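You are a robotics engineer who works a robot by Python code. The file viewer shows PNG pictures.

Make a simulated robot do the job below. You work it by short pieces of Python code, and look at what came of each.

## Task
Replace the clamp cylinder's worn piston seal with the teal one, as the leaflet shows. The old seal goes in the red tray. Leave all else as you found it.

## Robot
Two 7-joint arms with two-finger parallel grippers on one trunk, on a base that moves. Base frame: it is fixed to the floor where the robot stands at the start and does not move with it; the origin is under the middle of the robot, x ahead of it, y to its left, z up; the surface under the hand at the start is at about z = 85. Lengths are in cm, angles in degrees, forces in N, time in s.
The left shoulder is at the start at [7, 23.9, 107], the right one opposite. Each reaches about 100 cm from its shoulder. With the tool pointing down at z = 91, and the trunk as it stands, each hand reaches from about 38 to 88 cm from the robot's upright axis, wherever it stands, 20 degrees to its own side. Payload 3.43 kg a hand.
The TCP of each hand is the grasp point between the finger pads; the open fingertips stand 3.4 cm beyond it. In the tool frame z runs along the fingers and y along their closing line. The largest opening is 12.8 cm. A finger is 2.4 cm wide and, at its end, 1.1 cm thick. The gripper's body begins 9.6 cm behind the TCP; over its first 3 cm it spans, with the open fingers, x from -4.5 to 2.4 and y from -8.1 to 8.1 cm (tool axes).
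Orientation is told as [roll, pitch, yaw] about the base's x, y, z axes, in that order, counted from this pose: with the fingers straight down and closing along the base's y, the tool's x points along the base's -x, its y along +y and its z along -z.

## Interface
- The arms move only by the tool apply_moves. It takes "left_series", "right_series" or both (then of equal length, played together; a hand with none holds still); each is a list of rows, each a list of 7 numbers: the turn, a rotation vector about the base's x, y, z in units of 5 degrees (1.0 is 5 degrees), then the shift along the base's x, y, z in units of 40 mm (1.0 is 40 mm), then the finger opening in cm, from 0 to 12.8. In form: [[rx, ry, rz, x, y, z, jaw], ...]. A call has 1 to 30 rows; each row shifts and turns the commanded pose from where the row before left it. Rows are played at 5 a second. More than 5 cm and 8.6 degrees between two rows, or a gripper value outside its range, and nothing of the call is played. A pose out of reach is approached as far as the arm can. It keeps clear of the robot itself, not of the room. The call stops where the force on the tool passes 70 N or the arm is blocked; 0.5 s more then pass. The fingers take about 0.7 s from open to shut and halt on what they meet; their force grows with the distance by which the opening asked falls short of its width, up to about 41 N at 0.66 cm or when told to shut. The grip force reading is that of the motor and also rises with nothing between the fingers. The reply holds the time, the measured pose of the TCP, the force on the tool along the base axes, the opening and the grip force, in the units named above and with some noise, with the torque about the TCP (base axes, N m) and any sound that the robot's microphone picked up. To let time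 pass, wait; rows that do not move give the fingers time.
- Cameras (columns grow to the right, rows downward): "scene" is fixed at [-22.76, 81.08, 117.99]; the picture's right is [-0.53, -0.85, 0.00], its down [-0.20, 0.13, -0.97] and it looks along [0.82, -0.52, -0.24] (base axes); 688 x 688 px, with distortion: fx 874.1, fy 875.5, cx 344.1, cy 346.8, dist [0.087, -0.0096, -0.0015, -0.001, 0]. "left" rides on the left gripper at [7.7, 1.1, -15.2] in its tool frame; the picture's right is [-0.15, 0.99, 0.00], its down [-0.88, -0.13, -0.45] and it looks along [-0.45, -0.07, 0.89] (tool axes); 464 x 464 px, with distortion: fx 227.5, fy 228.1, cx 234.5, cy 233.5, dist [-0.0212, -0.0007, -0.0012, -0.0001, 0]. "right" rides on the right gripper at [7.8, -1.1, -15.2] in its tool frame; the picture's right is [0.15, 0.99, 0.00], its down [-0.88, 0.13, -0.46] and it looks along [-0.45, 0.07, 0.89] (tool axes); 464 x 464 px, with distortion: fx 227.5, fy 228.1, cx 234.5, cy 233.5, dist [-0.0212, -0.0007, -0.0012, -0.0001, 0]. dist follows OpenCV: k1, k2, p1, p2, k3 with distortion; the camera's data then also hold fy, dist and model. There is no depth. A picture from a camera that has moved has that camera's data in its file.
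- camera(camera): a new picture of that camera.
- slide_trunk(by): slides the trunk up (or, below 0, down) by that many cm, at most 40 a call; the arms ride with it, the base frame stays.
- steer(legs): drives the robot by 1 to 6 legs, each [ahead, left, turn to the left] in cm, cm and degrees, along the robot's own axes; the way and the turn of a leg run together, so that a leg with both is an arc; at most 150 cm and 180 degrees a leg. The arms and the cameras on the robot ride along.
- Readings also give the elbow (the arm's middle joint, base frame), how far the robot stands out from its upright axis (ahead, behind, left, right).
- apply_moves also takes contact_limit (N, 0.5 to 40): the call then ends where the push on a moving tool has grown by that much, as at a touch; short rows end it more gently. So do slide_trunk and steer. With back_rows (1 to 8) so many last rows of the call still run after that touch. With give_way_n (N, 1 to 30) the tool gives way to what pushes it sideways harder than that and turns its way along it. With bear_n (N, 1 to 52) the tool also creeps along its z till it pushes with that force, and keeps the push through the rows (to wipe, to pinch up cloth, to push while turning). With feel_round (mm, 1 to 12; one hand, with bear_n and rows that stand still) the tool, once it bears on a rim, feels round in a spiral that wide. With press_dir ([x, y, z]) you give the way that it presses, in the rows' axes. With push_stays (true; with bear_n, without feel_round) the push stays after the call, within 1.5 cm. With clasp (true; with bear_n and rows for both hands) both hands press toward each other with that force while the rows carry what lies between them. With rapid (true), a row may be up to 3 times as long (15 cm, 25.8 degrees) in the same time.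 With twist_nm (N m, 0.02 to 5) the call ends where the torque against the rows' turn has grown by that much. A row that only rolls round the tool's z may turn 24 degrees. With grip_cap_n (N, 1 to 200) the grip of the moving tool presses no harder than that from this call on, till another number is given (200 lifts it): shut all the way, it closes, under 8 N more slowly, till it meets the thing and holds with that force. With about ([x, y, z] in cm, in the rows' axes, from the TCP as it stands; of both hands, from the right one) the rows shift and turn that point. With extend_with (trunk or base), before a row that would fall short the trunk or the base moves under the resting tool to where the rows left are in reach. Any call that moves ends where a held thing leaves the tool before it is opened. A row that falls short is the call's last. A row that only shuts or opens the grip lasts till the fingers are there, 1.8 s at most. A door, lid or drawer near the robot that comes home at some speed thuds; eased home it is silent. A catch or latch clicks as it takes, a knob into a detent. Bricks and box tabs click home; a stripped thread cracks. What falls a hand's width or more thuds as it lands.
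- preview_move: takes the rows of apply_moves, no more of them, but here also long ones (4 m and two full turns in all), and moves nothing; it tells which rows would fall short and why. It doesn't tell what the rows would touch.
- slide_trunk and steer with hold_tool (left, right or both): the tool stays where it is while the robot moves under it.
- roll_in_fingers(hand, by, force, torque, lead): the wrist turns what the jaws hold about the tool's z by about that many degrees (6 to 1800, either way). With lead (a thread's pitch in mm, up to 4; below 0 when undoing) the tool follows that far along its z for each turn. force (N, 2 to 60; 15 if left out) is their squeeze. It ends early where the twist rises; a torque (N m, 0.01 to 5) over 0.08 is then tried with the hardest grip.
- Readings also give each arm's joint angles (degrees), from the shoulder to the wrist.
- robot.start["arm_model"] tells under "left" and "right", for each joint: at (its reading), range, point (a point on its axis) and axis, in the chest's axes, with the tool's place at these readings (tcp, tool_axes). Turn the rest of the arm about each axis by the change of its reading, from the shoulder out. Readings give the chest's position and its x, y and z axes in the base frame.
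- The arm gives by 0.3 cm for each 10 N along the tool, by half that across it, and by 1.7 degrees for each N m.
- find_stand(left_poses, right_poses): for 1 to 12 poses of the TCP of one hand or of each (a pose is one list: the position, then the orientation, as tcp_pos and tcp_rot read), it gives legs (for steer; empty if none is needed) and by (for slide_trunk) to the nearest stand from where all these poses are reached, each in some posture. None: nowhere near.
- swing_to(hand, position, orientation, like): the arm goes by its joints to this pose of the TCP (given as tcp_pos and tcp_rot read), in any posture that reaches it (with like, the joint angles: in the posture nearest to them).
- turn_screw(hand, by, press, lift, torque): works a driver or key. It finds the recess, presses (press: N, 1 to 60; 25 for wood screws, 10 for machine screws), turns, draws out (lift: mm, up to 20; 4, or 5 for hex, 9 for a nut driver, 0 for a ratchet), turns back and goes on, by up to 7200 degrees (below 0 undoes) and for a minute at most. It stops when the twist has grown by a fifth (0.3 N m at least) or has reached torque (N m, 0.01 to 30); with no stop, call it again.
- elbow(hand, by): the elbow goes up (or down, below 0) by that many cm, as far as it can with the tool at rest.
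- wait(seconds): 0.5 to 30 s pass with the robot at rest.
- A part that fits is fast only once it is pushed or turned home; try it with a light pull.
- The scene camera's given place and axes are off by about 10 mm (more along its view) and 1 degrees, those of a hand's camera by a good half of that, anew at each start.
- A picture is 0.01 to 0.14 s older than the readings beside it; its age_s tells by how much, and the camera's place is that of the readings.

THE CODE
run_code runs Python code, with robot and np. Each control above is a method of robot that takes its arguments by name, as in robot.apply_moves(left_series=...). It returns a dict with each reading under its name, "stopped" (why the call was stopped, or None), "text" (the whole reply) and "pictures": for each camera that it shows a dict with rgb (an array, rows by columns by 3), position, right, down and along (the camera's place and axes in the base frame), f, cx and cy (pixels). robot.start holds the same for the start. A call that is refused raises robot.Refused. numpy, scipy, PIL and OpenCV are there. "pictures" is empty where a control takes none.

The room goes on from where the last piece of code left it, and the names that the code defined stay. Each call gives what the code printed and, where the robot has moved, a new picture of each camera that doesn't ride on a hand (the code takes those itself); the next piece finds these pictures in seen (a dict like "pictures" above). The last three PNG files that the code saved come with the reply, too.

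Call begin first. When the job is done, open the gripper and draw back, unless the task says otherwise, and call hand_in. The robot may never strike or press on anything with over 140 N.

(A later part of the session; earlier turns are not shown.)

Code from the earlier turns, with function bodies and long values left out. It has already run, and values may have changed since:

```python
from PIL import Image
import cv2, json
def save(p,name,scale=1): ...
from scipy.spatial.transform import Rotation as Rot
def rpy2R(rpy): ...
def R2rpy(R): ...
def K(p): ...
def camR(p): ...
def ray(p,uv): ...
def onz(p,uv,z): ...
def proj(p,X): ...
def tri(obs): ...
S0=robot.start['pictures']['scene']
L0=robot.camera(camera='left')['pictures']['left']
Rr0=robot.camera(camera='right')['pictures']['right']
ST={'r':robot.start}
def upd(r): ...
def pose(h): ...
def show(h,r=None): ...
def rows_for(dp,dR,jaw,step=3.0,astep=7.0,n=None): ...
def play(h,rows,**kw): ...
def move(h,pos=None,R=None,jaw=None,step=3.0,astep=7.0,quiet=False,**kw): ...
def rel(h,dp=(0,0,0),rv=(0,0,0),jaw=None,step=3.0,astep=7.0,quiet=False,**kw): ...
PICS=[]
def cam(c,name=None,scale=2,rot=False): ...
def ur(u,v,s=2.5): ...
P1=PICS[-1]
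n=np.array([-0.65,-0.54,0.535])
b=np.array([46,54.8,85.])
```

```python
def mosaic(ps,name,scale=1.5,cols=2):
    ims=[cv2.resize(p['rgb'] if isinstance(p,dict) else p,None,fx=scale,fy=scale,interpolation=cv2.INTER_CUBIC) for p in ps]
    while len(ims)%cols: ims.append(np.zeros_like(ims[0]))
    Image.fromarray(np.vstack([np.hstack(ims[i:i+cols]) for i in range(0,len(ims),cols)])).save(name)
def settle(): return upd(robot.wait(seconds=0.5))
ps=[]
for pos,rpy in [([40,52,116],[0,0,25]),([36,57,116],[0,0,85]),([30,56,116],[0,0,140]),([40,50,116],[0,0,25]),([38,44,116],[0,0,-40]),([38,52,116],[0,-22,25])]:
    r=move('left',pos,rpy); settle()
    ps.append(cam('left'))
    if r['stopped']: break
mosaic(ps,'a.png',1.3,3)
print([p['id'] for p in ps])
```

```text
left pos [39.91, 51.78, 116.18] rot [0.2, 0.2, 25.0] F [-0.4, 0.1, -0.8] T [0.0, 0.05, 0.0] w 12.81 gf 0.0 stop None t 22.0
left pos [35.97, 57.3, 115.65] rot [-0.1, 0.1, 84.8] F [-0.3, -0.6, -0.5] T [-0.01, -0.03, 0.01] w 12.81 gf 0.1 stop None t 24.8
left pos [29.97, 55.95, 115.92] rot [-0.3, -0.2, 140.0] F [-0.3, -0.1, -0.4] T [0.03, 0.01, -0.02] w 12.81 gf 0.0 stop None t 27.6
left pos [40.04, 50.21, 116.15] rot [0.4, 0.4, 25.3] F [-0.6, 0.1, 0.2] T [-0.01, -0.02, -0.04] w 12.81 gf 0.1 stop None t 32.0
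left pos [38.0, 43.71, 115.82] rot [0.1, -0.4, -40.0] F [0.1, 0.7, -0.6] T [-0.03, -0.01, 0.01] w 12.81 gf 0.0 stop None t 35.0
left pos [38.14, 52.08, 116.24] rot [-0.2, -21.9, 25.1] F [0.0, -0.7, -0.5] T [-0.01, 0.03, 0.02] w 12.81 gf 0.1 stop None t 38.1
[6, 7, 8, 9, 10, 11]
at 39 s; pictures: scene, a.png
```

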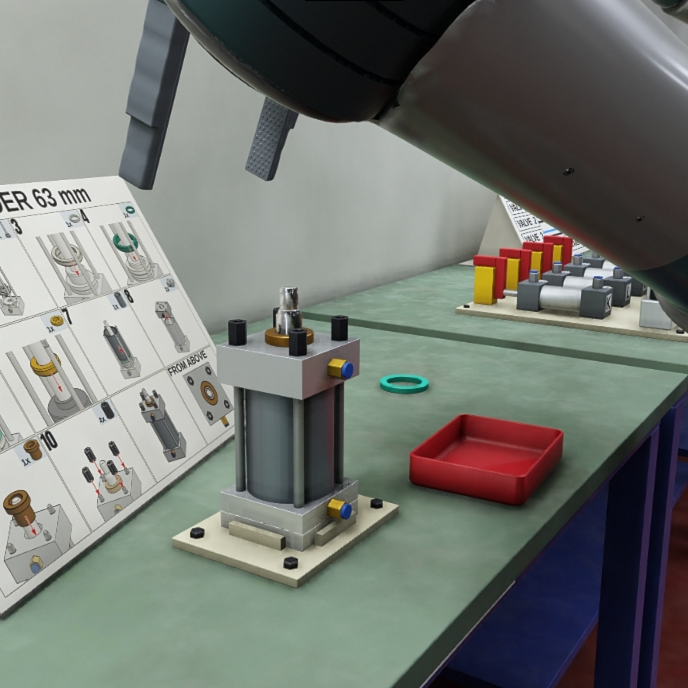

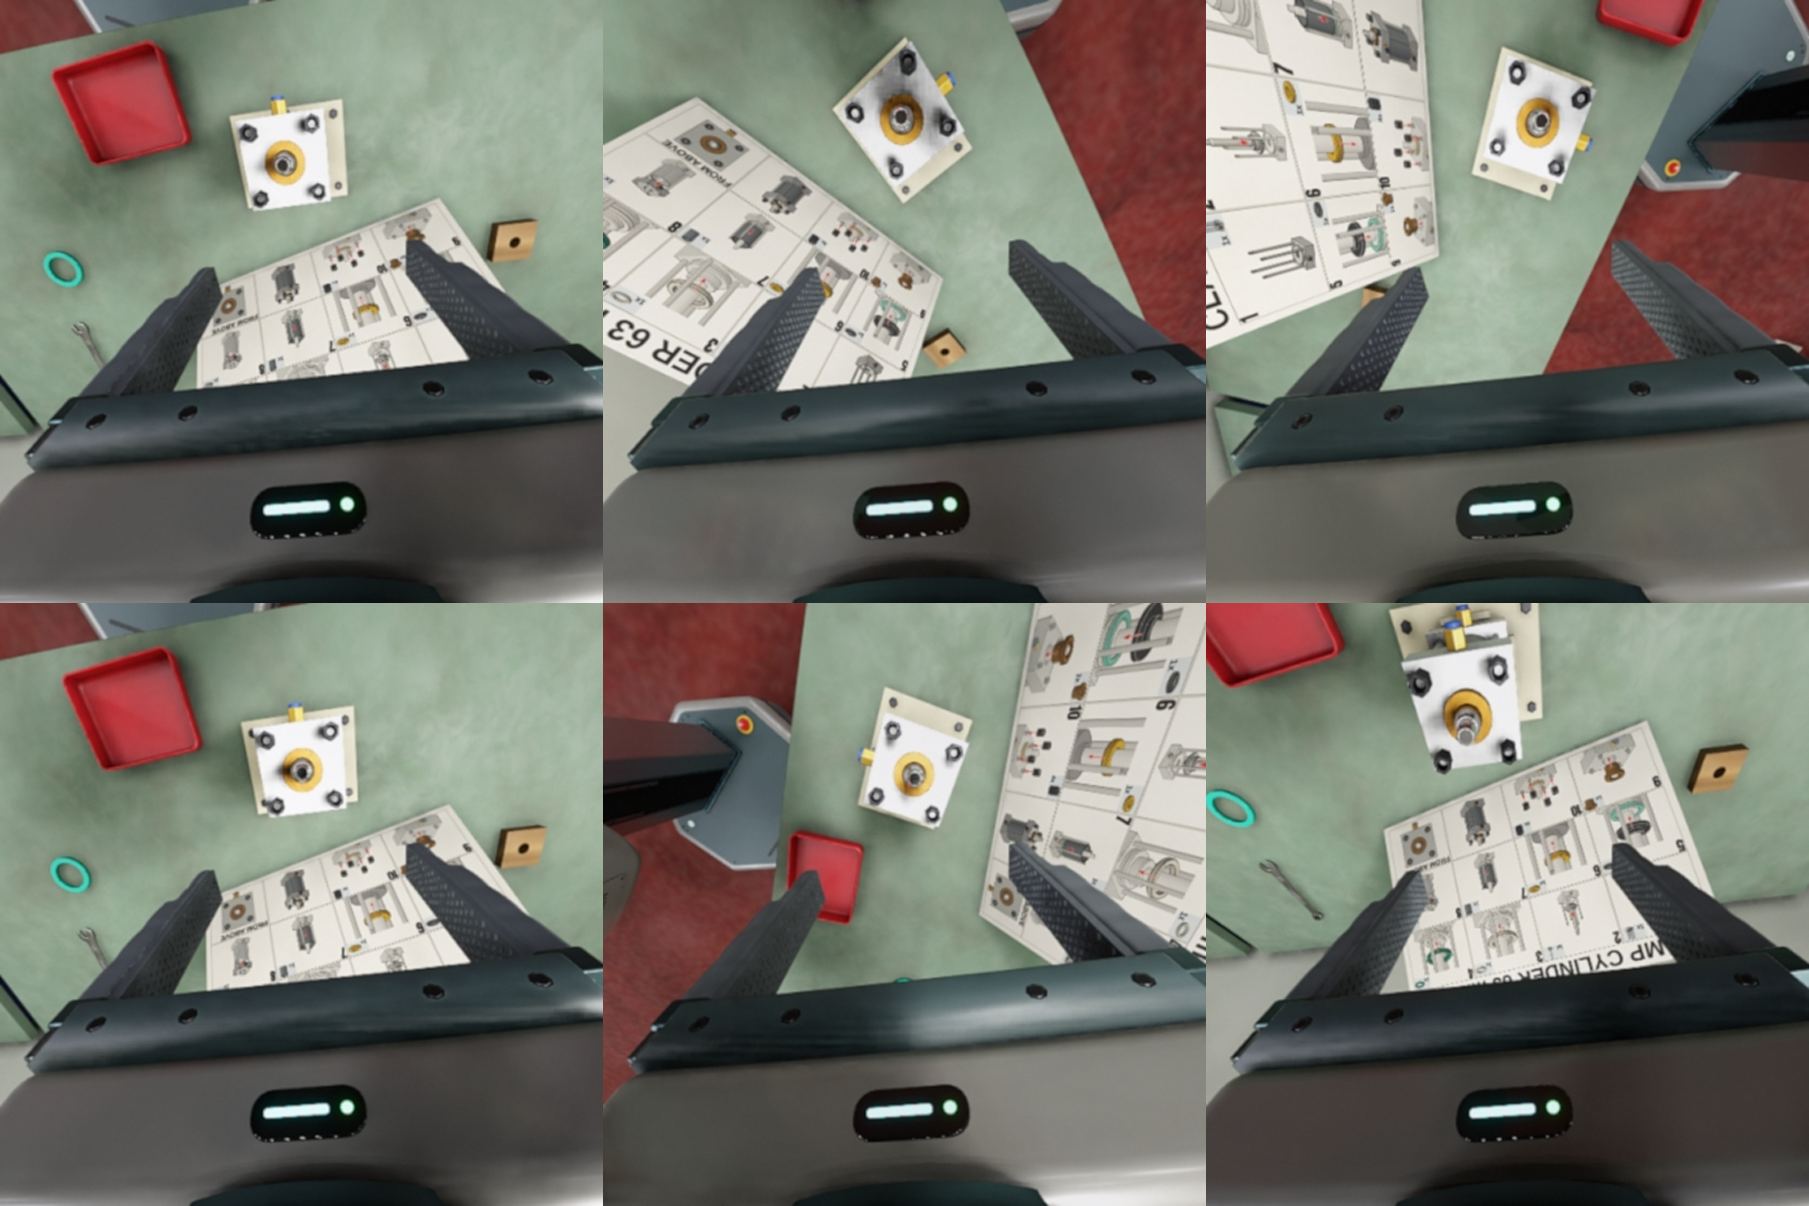

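```python
print(ST['r']['left_elbow'],ST['r']['left_joint angles'])
from scipy.optimize import least_squares
S0['cam']='scene';L0['cam']='left';Rr0['cam']='right'
views=[S0,L0,Rr0]+PICS[:12]
BL=np.array([32.6,71.3,85.]);BR=np.array([59.6,38.2,85.]);TR=np.array([72.3,48.8,112])
ea=(BR-BL)/np.linalg.norm(BR-BL); eb=TR-BR; eb-=ea*(eb@ea); H=np.linalg.norm(eb); eb/=H; W=np.linalg.norm(BR-BL)
print(W,H)
sc=20
def gripmask(p):
    m=np.ones(p['rgb'].shape[:2],np.uint8)*255
    if p['cam']=='left':
        cv2.fillPoly(m,[np.array([(0,464),(0,300),(60,295),(120,225),(160,200),(176,225),(140,297),(355,272),(308,210),(308,180),(330,180),(440,260),(464,260),(464,464)])],0)
    if p['cam']=='right':
        cv2.fillPoly(m,[np.array([(0,464),(0,285),(35,275),(110,208),(150,190),(165,195),(165,225),(110,288),(338,313),(296,240),(305,210),(350,238),(405,315),(464,325),(464,464)])],0)
    return m
aa,bb=np.meshgrid(np.arange(-2*sc,(W+2)*sc)/sc,np.arange((H+2)*sc,-2*sc,-1)/sc)
G=BL+aa[...,None]*ea+bb[...,None]*eb
def fproj(p,X):
    Xc=(X-p['position'])@camR(p).T
    x=Xc[...,0]/Xc[...,2];y=Xc[...,1]/Xc[...,2];k1,k2,p1,p2,k3=p['dist'];r2=x*x+y*y
    f=1+k1*r2+k2*r2*r2
    u=p['f']*(x*f+2*p1*x*y+p2*(r2+2*x*x))+p['cx'];v=p['fy']*(y*f+p1*(r2+2*y*y)+2*p2*x*y)+p['cy']
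    bad=(Xc[...,2]<=0)|(r2>4)
    return np.stack([np.where(bad,-999,u),np.where(bad,-999,v)],-1)
sift=cv2.SIFT_create(contrastThreshold=0.02)
FE=[];rects=[]
for p in views:
    uv=fproj(p,G).astype(np.float32)
    im=cv2.remap(p['rgb'],uv[...,0],uv[...,1],cv2.INTER_CUBIC); m=cv2.remap(gripmask(p),uv[...,0],uv[...,1],cv2.INTER_NEAREST)
    m[(aa<0.5)|(aa>W-.5)|(bb<.5)|(bb>H-.5)]=0
    m=cv2.erode(m,np.ones((25,25),np.uint8))
    g=cv2.GaussianBlur(cv2.cvtColor(im,cv2.COLOR_RGB2GRAY),(0,0),2)
    FE.append((g,m,uv)); rects.append(im)
mosaic(rects,'a.png',0.35,5)
```

```text
[3.24, 63.22, 123.24] [23.2, 111.7, 16.2, 118.2, 110.2, -100.3, 54.4]
42.715453877958495 31.66410071191265
at 39 s; pictures: a.png
```

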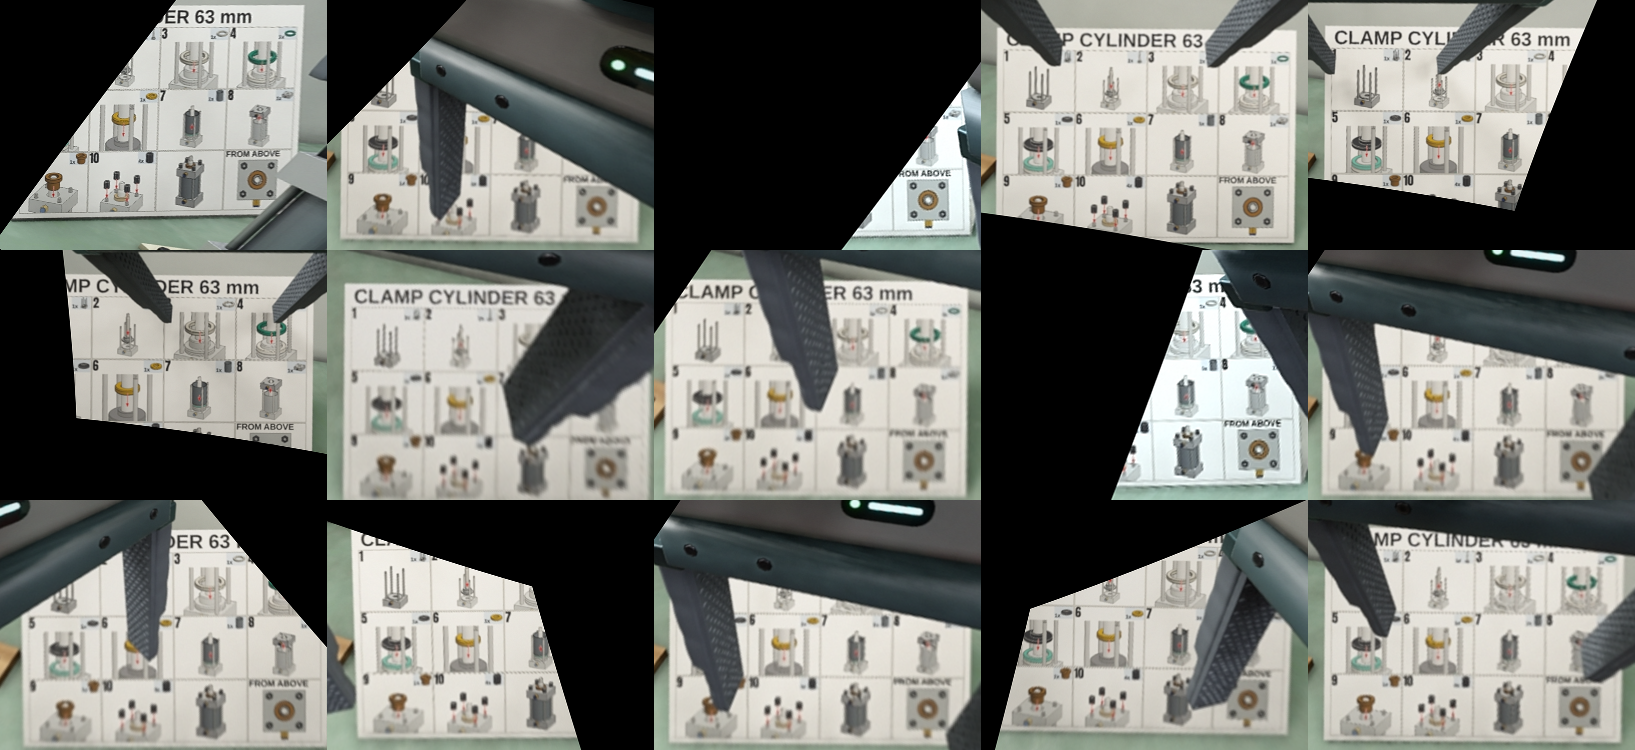

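```python
g0,m0,uv0=FE[3]
cs=cv2.goodFeaturesToTrack(g0,90,0.02,35,mask=cv2.erode(m0,np.ones((51,51),np.uint8)),blockSize=21).reshape(-1,2).astype(int)
hw=30;sr=75
def samp(uv,x,y): return cv2.getRectSubPix(uv[...,0].copy(),(1,1),(x,y))[0,0],cv2.getRectSubPix(uv[...,1].copy(),(1,1),(x,y))[0,0]
OBS=[]
for vi,(g,m,uv) in enumerate(FE):
    cand=[]
    gp=cv2.copyMakeBorder(g,200,200,200,200,cv2.BORDER_CONSTANT)
    for k,(x,y) in enumerate(cs):
        T=g0[y-hw:y+hw+1,x-hw:x+hw+1]
        if T.shape!=(2*hw+1,2*hw+1): continue
        A=gp[200+y-hw-sr:200+y+hw+sr+1,200+x-hw-sr:200+x+hw+sr+1]
        c=cv2.matchTemplate(A,T,cv2.TM_CCOEFF_NORMED); _,mx,_,(i,j)=cv2.minMaxLoc(c)
        if mx<0.85 or min(i,j)<1 or max(i,j)>=2*sr: continue
        dx=.5*(c[j,i-1]-c[j,i+1])/(c[j,i-1]-2*c[j,i]+c[j,i+1]);dy=.5*(c[j-1,i]-c[j+1,i])/(c[j-1,i]-2*c[j,i]+c[j+1,i])
        X,Y=x+i-sr+dx,y+j-sr+dy
        if not(0<=int(Y)<m.shape[0] and 0<=int(X)<m.shape[1]) or m[int(Y),int(X)]==0: continue
        cand.append((k,x,y,X,Y))
    cand=np.array(cand)
    if len(cand)>=5:
        M,inl=cv2.estimateAffine2D(cand[:,1:3].astype(np.float32),cand[:,3:5].astype(np.float32),ransacReprojThreshold=4)
        cand=cand[inl.ravel()>0]
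        for k,x,y,X,Y in cand: OBS.append((vi,int(k),*samp(uv,float(X),float(Y))))
    print(vi,len(cand),end='; ')
OBS=np.array(OBS)
CAL={'left':np.zeros(6),'right':np.zeros(6),'scene':np.zeros(6)}
def corr(p,d=None,e=None):
    d=CAL[p['cam']] if d is None else d
    Rc=camR(p); q=dict(p)
    q['position']=np.array(p['position'])+Rc.T@d[3:]
    Rn=Rot.from_rotvec(d[:3],degrees=True).as_matrix()@Rc
    if e is not None:
        q['position']=q['position']+e[3:]; Rn=Rn@Rot.from_rotvec(e[:3],degrees=True).as_matrix().T
    q['right'],q['down'],q['along']=Rn
    return q
ab0=np.array([[aa[y,x],bb[y,x]] for x,y in cs])
en=np.cross(ea,eb)
nv=len(views)
def unpack(x):
    return {'left':x[0:6],'right':x[6:12],'scene':x[12:18]},x[18:21],x[21:21+6*nv].reshape(-1,6),x[21+6*nv:].reshape(-1,2)
def res(x):
    cal,pl,E,ab=unpack(x)
    X=BL+ab[:,:1]*ea+ab[:,1:]*eb+(pl[0]+pl[1]*ab[:,:1]/20+pl[2]*ab[:,1:]/20)*en
    out=[]
    for vi,p in enumerate(views):
        o=OBS[OBS[:,0]==vi]
        if len(o)==0: continue
        q=corr(p,cal[p['cam']],E[vi])
        out.append(((fproj(q,X[o[:,1].astype(int)])-o[:,2:])/0.3).ravel())
    out.append(x[:18]/np.array([.6]*6+[.6]*6+[1]*6))
    out.append((E/np.array([.08]*3+[.04]*3)).ravel()); out.append((ab-ab0).ravel()/10)
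    return np.concatenate(out)
x0=np.concatenate([np.zeros(21+6*nv),ab0.ravel()])
s=least_squares(res,x0,loss='soft_l1',max_nfev=25)
cal,pl,E,ab=unpack(s.x)
print(cal,pl);print(E);print(np.sqrt(np.mean(s.fun[:2*len(OBS)]**2))*.3)
C=np.linalg.inv(s.jac.T@s.jac);print(np.sqrt(np.diag(C))[:18].reshape(3,6))
```

```text
0 50; 1 27; 2 7; 3 86; 4 45; 5 45; 6 54; 7 64; 8 27; 9 45; 10 61; 11 40; 12 41; 13 40; 14 65; {'left': array([ 1.18, -0.55,  0.72, -0.37, -0.1 ,  0.34]), 'right': array([-0.4 , -0.3 , -0.31, -0.16, -0.08,  0.37]), 'scene': array([ 0.34, -0.87,  0.37,  0.78,  1.77,  0.01])} [-0.25 -0.22  0.47]
[[-0.01 -0.01 -0.01 -0.26 -0.   -0.01]
 [-0.04 -0.02 -0.05  0.07 -0.01 -0.11]
 [-0.15 -0.01 -0.06  0.01 -0.02 -0.01]
 [-0.03  0.26 -0.01 -0.26 -0.04 -0.02]
 [-0.03  0.34 -0.01 -0.39 -0.03 -0.15]
 [-0.01  0.19 -0.01 -0.22 -0.22 -0.27]
 [ 0.07 -0.04  0.06 -0.    0.28  0.02]
 [-0.04 -0.13 -0.06  0.12 -0.01  0.  ]
 [ 0.08  0.04  0.09 -0.05  0.01  0.01]
 [ 0.11 -0.11  0.    0.1   0.02  0.03]
 [ 0.09  0.05  0.02 -0.    0.36 -0.04]
 [ 0.27  0.18  0.07 -0.06  0.15  0.02]
 [ 0.04  0.06  0.09 -0.    0.02 -0.08]
 [-0.1   0.14  0.   -0.04 -0.03 -0.02]
 [-0.06  0.25  0.01 -0.23 -0.01  0.  ]]
0.1069301985890044
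[[0.09 0.1  0.11 0.07 0.11 0.12]
 [0.28 0.3  0.22 0.25 0.31 0.28]
 [0.14 0.16 0.14 0.35 0.27 0.5 ]]
at 39 s; pictures: none, as the robot has not moved
```

```python
CAL.update({k:v.copy() for k,v in cal.items()})
VE={id(p):E[i] for i,p in enumerate(views)}
def cp(p): return corr(p,None,VE.get(id(p)))
def zoom(p,c,hw,s,pts=None,name=None,grid=10,polys=None):
    x0,y0=int(round(c[0]-hw)),int(round(c[1]-hw))
    M=np.array([[s,0,-x0*s],[0,s,-y0*s]],float)
    im=cv2.warpAffine(p['rgb'],M,(int(2*hw*s),int(2*hw*s)),flags=cv2.INTER_CUBIC)
    if grid:
        for u in range((x0//grid+1)*grid,x0+2*hw,grid):
            cv2.line(im,(int((u-x0)*s),0),(int((u-x0)*s),8),(255,255,0),1)
            if u%(2*grid)==0: cv2.putText(im,str(u),(int((u-x0)*s)-12,20),0,0.4,(255,255,0),1)
        for v in range((y0//grid+1)*grid,y0+2*hw,grid):
            cv2.line(im,(0,int((v-y0)*s)),(8,int((v-y0)*s)),(255,255,0),1)
            if v%(2*grid)==0: cv2.putText(im,str(v),(10,int((v-y0)*s)+4),0,0.4,(255,255,0),1)
    if pts is not None:
        for u,v in pts: cv2.drawMarker(im,(int(round((u-x0)*s)),int(round((v-y0)*s))),(255,0,255),cv2.MARKER_CROSS,9,1)
    if polys is not None:
        for P in polys: cv2.polylines(im,[np.round((np.array(P)-[x0,y0])*s*16).astype(np.int32)],True,(255,0,255),1,cv2.LINE_AA,4)
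    if name: Image.fromarray(im).save(name)
    return im
p=PICS[8]; q=corr(p)
T=np.array([[sx*1.2,sy*yy,3.4] for sx in(-1,1) for sy in(-1,1) for yy in (6.4,7.5)])
X=p['tcp']+T@p['Rt'].T
print(proj(q,X),proj(p,X))
a=zoom(p,(165,215),30,10,proj(q,X)); b=zoom(p,(320,195),30,10,proj(q,X))
mosaic([a,b],'a.png',1)
zoom(S0,(290,430),170,4,name='b.png')
ims=[zoom(p,proj(cp(p),[33.5,49.5,103])[0],55,6) for p in [L0,PICS[6],PICS[7],PICS[8],PICS[10],PICS[11]]]
mosaic(ims,'c.png',1,3)
```

```text
[[168.9  231.83]
 [157.3  233.21]
 [310.01 215.03]
 [322.54 213.53]
 [161.62 207.48]
 [149.39 209.04]
 [310.74 188.75]
 [324.01 187.11]] [[168.33 236.19]
 [156.99 237.69]
 [306.75 217.84]
 [319.1  216.2 ]
 [160.9  212.4 ]
 [149.   214.08]
 [306.68 192.01]
 [319.72 190.2 ]]
at 39 s; pictures: a.png, b.png, c.png
```

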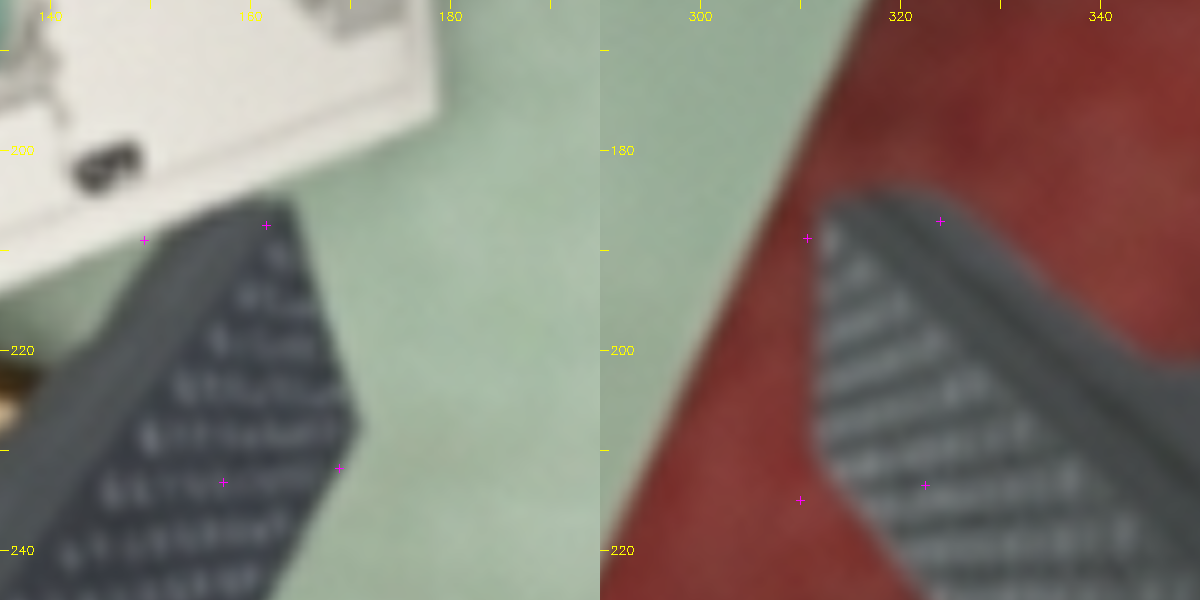

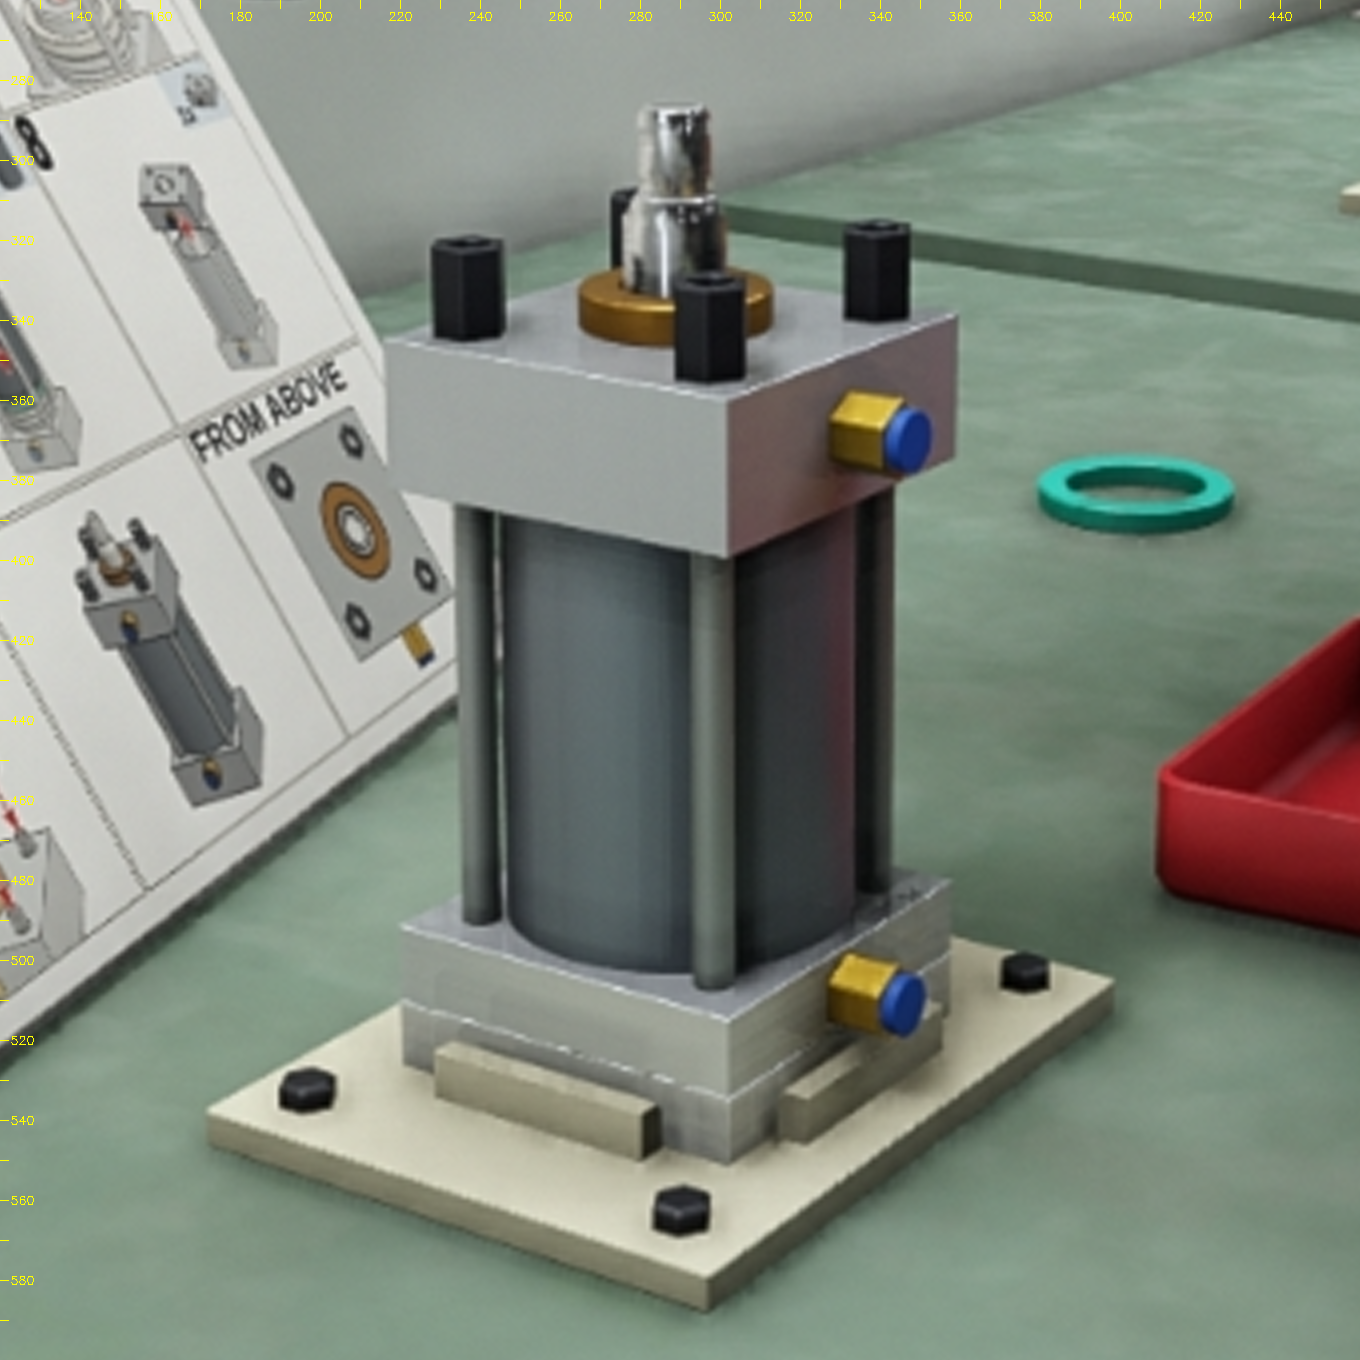

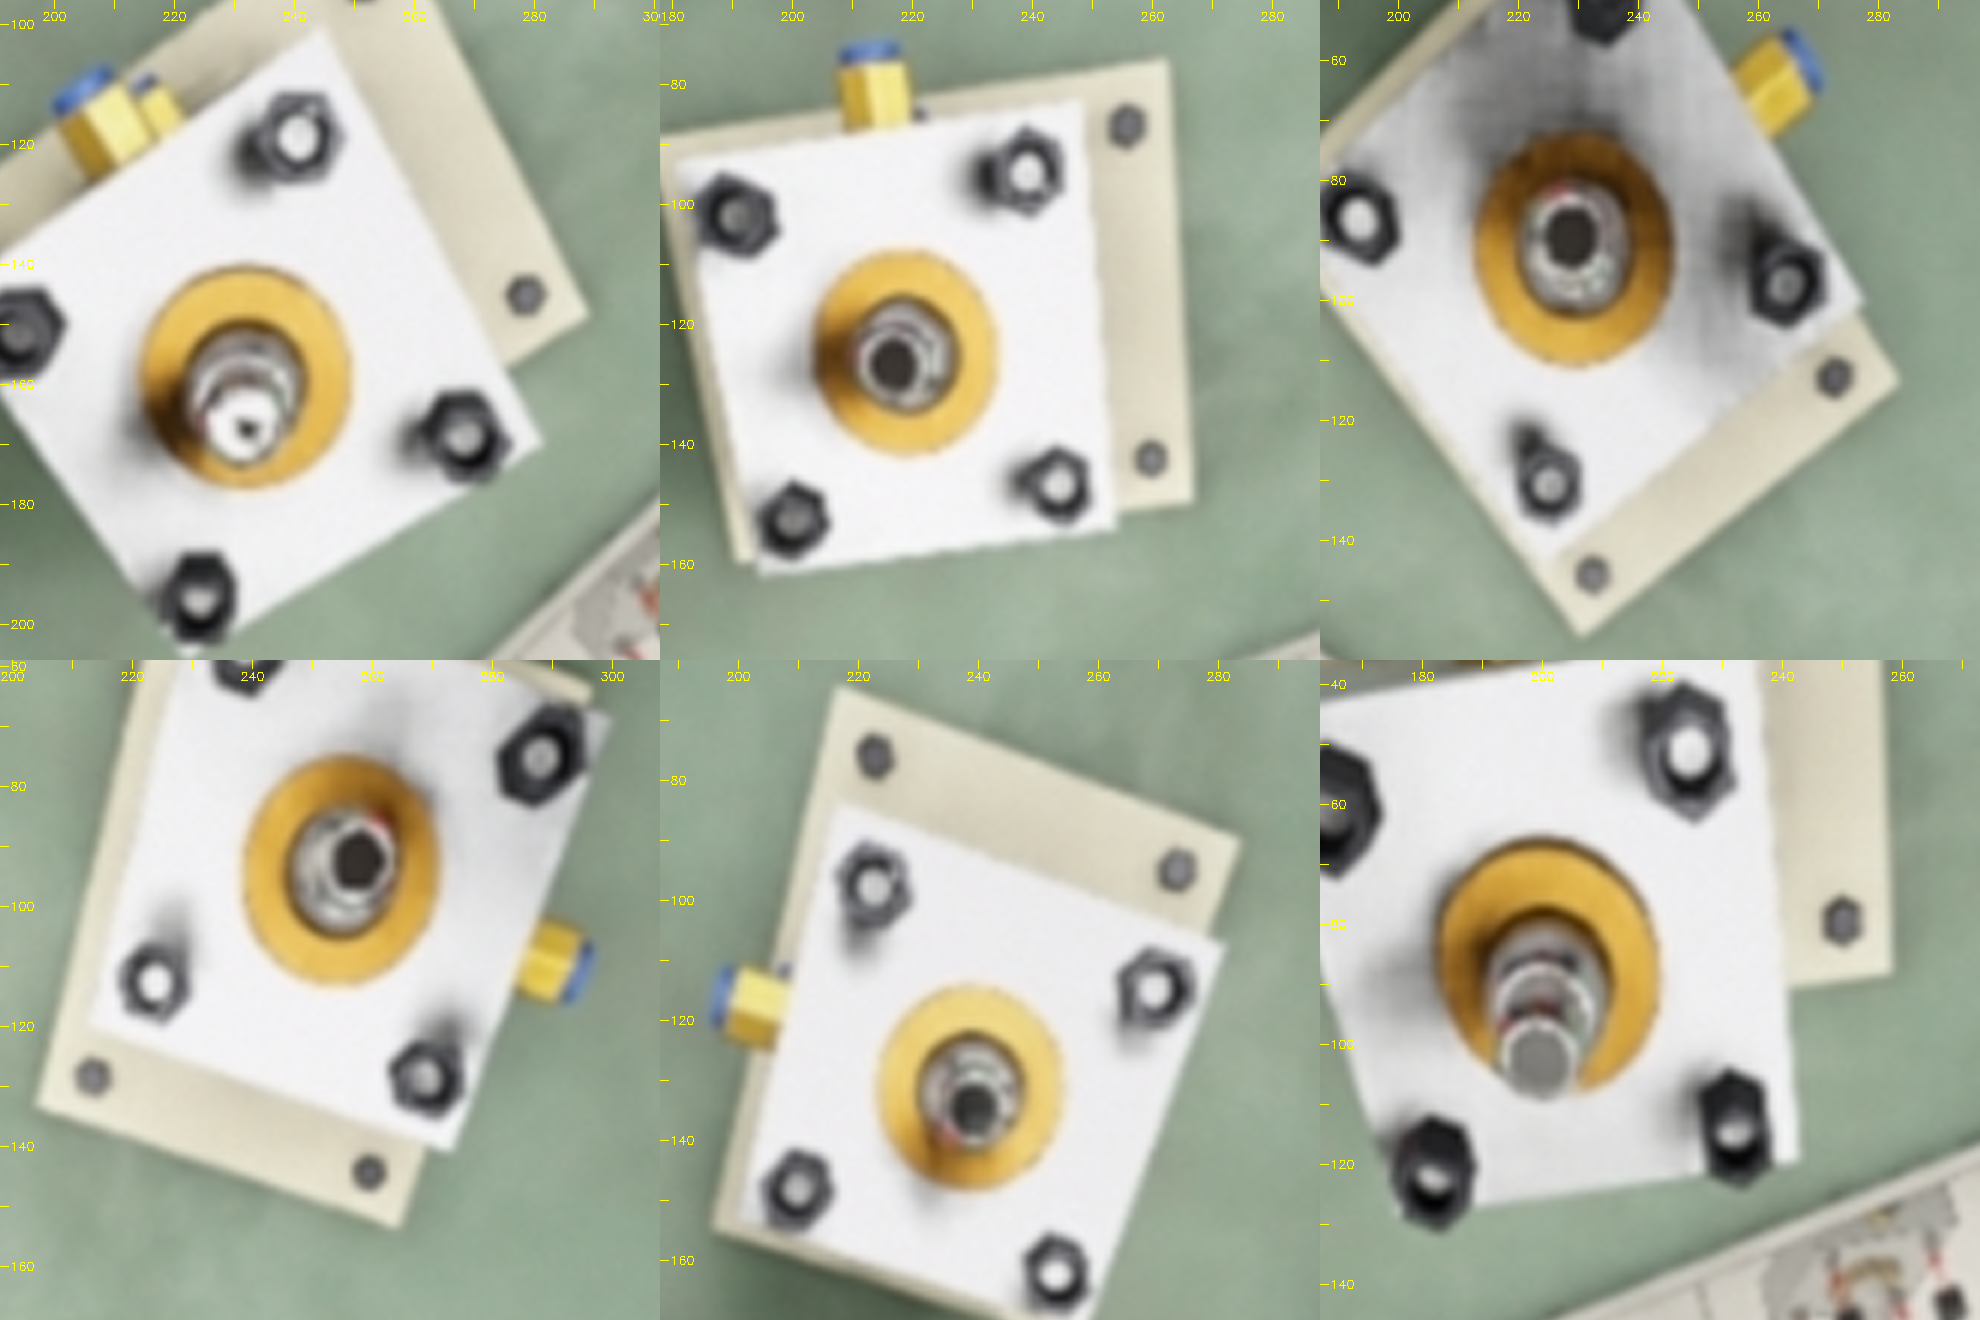

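```python
MO=[(S0,'h',-1,1,301.5,359.7),(S0,'h',1,1,216.7,346),(S0,'h',-1,-1,359.5,338.5),
(S0,'hb',-1,1,301.5,399.3),(S0,'hb',1,1,216.7,382.5),(S0,'hb',-1,-1,359,374),
(S0,'b',-1,1,302,515),(S0,'b',1,1,220,491.5),(S0,'b',-1,-1,357.7,480),
(S0,'p',-1,1,297,579),(S0,'p',1,1,171.5,537.5),(S0,'p',-1,-1,398.5,505.5),(S0,'pb',-1,1,297,588),(S0,'pb',1,1,172,546),
(S0,'n',-1,1,297.5,329.5),(S0,'n',1,1,237,320.7),(S0,'n',-1,-1,339.2,316.7),
(L0,'h',-1,1,244.7,100.7),(L0,'h',1,1,281.5,169.5),(L0,'p',1,1,289.3,148.7),
(PICS[6],'h',-1,1,248.5,82.8),(PICS[6],'h',1,1,254.3,154.2),(PICS[6],'h',1,-1,194.7,161.7),(PICS[6],'h',-1,-1,181.2,92.3),(PICS[6],'p',-1,1,262.7,75.8),(PICS[6],'p',1,1,267,149.5),(PICS[6],'p',1,-1,190.7,159.5),
(PICS[7],'h',-1,1,277.7,100.2),(PICS[7],'h',1,1,224.5,143.7),(PICS[7],'p',-1,1,283.7,113.5),(PICS[7],'p',1,1,230.8,156.2),
(PICS[8],'h',-1,-1,299.7,68),(PICS[8],'h',-1,1,273.3,141.3),(PICS[8],'h',1,1,212.8,119.3),(PICS[8],'p',1,1,204,133.2),(PICS[8],'p',-1,1,264.8,153.8),
(PICS[10],'h',-1,1,217,83.3),(PICS[10],'h',1,1,281.2,107.2),(PICS[10],'h',-1,-1,200.2,152.8),(PICS[10],'p',-1,1,216.3,64.5),(PICS[10],'p',1,1,283.8,89.8),(PICS[10],'p',-1,-1,195.7,154.7),
(PICS[11],'h',1,1,243,119.5),(PICS[11],'p',1,1,258.5,88.2)]
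vidx={id(p):i for i,p in enumerate(views)}
names='cx cy yaw hh zh zhb zb pu pv zp zpb nn zn'.split()
m0_=np.array([33.3,49.5,25,4,102,99,89,6.5,7.5,85.8,85,2.8,104])
def mpt(m,t,su,sv):
    cx,cy,yaw,hh,zh,zhb,zb,pu,pv,zp,zpb,nn,zn=m
    a,b,z={'h':(hh,hh,zh),'hb':(hh,hh,zhb),'b':(hh,hh,zb),'p':(pu,pv,zp),'pb':(pu,pv,zpb),'n':(nn,nn,zn)}[t]
    c,s_=np.cos(np.radians(yaw)),np.sin(np.radians(yaw))
    return np.array([cx+c*a*su-s_*b*sv,cy+s_*a*su+c*b*sv,z])
def res2(y):
    x=y[13:];m=y[:13];cal,pl,E,ab=unpack(x)
    qs={}
    out=[]
    for p,t,su,sv,u,v in MO:
        if id(p) not in qs: qs[id(p)]=corr(p,cal[p['cam']],E[vidx[id(p)]])
        out.append((fproj(qs[id(p)],mpt(m,t,su,sv))-[u,v])/0.4)
    return np.concatenate([np.ravel(out),res(x)])
s2=least_squares(res2,np.concatenate([m0_,s.x]),max_nfev=15)
M=dict(zip(names,s2.x[:13]));print({k:round(v,2) for k,v in M.items()})
cal,pl,E,ab=unpack(s2.x[13:]);print(cal);print(E);print((s2.fun[:2*len(MO)]*.4).round(1))
CAL.update({k:v.copy() for k,v in cal.items()});VE={id(p):E[i] for i,p in enumerate(views)}
SC=cp(S0)
def zaxis(v,xy=None):
    xy=xy if xy is not None else (M['cx'],M['cy'])
    zs=np.linspace(80,135,5501);return zs[np.argmin(abs(fproj(SC,np.c_[np.tile(xy,(len(zs),1)),zs])[:,1]-v))]
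d=(np.array([M['cx'],M['cy'],100])-SC['position'])@SC['along'];print('cm/px',d/874)
for n_,v in [('rodtop',287.5),('shoulder',309),('bushtop',332.5)]:print(n_,zaxis(v))
```

```text
{'cx': np.float64(34.71), 'cy': np.float64(47.86), 'yaw': np.float64(24.64), 'hh': np.float64(3.97), 'zh': np.float64(100.77), 'zhb': np.float64(97.84), 'zb': np.float64(88.81), 'pu': np.float64(5.98), 'pv': np.float64(7.46), 'zp': np.float64(85.78), 'zpb': np.float64(85.08), 'nn': np.float64(2.81), 'zn': np.float64(102.63)}
{'left': array([ 1.23, -0.43,  0.6 , -0.45,  0.44, -0.22]), 'right': array([-0.25, -0.41, -0.37,  0.06,  0.38, -0.07]), 'scene': array([ 0.16, -1.04,  0.2 ,  0.68,  0.97,  0.49])}
[[-0.    0.   -0.01 -0.   -0.   -0.  ]
 [-0.01 -0.07 -0.04  0.04 -0.01 -0.02]
 [-0.06 -0.   -0.04  0.01 -0.01 -0.01]
 [ 0.06 -0.05  0.02 -0.    0.05  0.05]
 [-0.    0.04  0.   -0.02  0.02  0.04]
 [-0.02 -0.02 -0.02  0.   -0.03 -0.03]
 [ 0.07 -0.03  0.05 -0.    0.02 -0.02]
 [-0.05 -0.02 -0.03  0.01 -0.   -0.04]
 [ 0.05  0.04  0.05 -0.01  0.01  0.01]
 [ 0.04 -0.1   0.03  0.05 -0.05  0.07]
 [ 0.04 -0.   -0.    0.    0.02 -0.02]
 [-0.04 -0.1  -0.1   0.03 -0.02  0.02]
 [-0.03  0.11  0.07 -0.04 -0.   -0.04]
 [ 0.02 -0.02  0.02 -0.03  0.01  0.01]
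 [-0.03  0.08  0.01 -0.05 -0.01 -0.01]]
[ 0.1  0.5 -0.7 -0.9 -0.2  0.2  0.2  0.   0.3 -0.4 -0.1  0.4  0.1 -0.1 -0.1 -0.  -0.1  0.1  0.1  0.1 -0.   0.   0.1 -0.4  0.1  0.2 -0.2 -0.2  0.1
  0.4  0.1 -0.2 -0.  -0.2 -0.1 -0.4 -0.1  0.3 -0.2 -0.2 -0.5 -0.3 -0.3 -0.4 -0.2 -0.1 -0.5  0.4 -0.1 -0.  -0.1  0.   0.2  0.1 -0.4  0.1 -0.3  0.5
 -0.3  0.2 -0.3 -0.1 -0.2  0.7 -0.4 -0.5 -0.4  0.4  0.2  0.1 -0.5 -0.2 -0.5 -0.1 -0.1  0.1 -0.3 -0.   0.2 -0.5  0.   0.2  0.  -0.3  0.1 -0.7 -0.3
 -0.2]
cm/px 0.07798883331525192
rodtop 105.03999999999999
shoulder 103.37
bushtop 101.52
at 39 s; pictures: none, as the robot has not moved
```

```python
p=PICS[8]; q=corr(p)
T=np.array([[1.2,-6.4,3.4],[-1.2,-6.4,3.4],[1.2,6.4,3.4],[-1.2,6.4,3.4]])
print(proj(q,p['tcp']+T@p['Rt'].T),'obs (164.3,205),(171,227.7),(312,185.3),(311.3,210)')
CX,CY,YAW=M['cx'],M['cy'],M['yaw']
U=np.array([np.cos(np.radians(YAW)),np.sin(np.radians(YAW)),0]);V=np.array([-U[1],U[0],0]);Z=np.array([0,0,1.])
def W_(u,v,z): return np.array([CX,CY,0])+u*U+v*V+z*Z
def uvz(X):
    d=np.array(X)-[CX,CY,0]; return np.array([d@U,d@V,d[2]])
def top(p,c,z,hw=5,s=60,circ=(),grid=1,name=None,pts=()):
    # rectified view on plane z: up=+u, left=+v ; c=(u,v)
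    q=cp(p); t=(np.arange(int(2*hw*s))-hw*s)/s
    vv,uu=np.meshgrid(c[1]-t,c[0]-t)
    X=np.array([CX,CY,z])+uu[...,None]*U+vv[...,None]*V
    uv=fproj(q,X).astype(np.float32)
    im=cv2.remap(p['rgb'],uv[...,0],uv[...,1],cv2.INTER_CUBIC)
    px=lambda u,v:(int(round(((c[1]-v)+hw)*s*16)),int(round(((c[0]-u)+hw)*s*16)))
    for u,v,r in circ: cv2.circle(im,px(u,v),int(r*s*16),(255,0,255),1,cv2.LINE_AA,4)
    for u,v in pts: cv2.drawMarker(im,tuple(k//16 for k in px(u,v)),(255,0,255),cv2.MARKER_CROSS,11,1)
    if grid:
        for k in np.arange(np.ceil((c[1]-hw)/grid)*grid,c[1]+hw,grid):
            x=px(0,k)[0]//16; cv2.line(im,(x,0),(x,8),(255,255,0),1); cv2.putText(im,'%g'%k,(x-8,20),0,0.4,(255,255,0),1)
        for k in np.arange(np.ceil((c[0]-hw)/grid)*grid,c[0]+hw,grid):
            y=px(k,0)[1]//16; cv2.line(im,(0,y),(8,y),(255,255,0),1); cv2.putText(im,'%g'%k,(10,y+4),0,0.4,(255,255,0),1)
    if name: Image.fromarray(im).save(name)
    return im
NN=2.825
nc=[(a*NN,b*NN,0.75) for a in(-1,1) for b in(-1,1)]
mosaic([top(p,(0,0),102.63,5,60,nc) for p in [L0,PICS[6],PICS[7],PICS[8],PICS[9],PICS[10]]],'a.png',1,3)
top(PICS[4],(3,-15),85,35,16,grid=5,name='b.png')
top(PICS[3],(3,20),85,35,16,grid=5,name='c.png')
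```

```text
[[164.92 201.93]
 [171.92 225.92]
 [310.   183.14]
 [309.41 209.03]] obs (164.3,205),(171,227.7),(312,185.3),(311.3,210)
at 39 s; pictures: a.png, b.png, c.png
```

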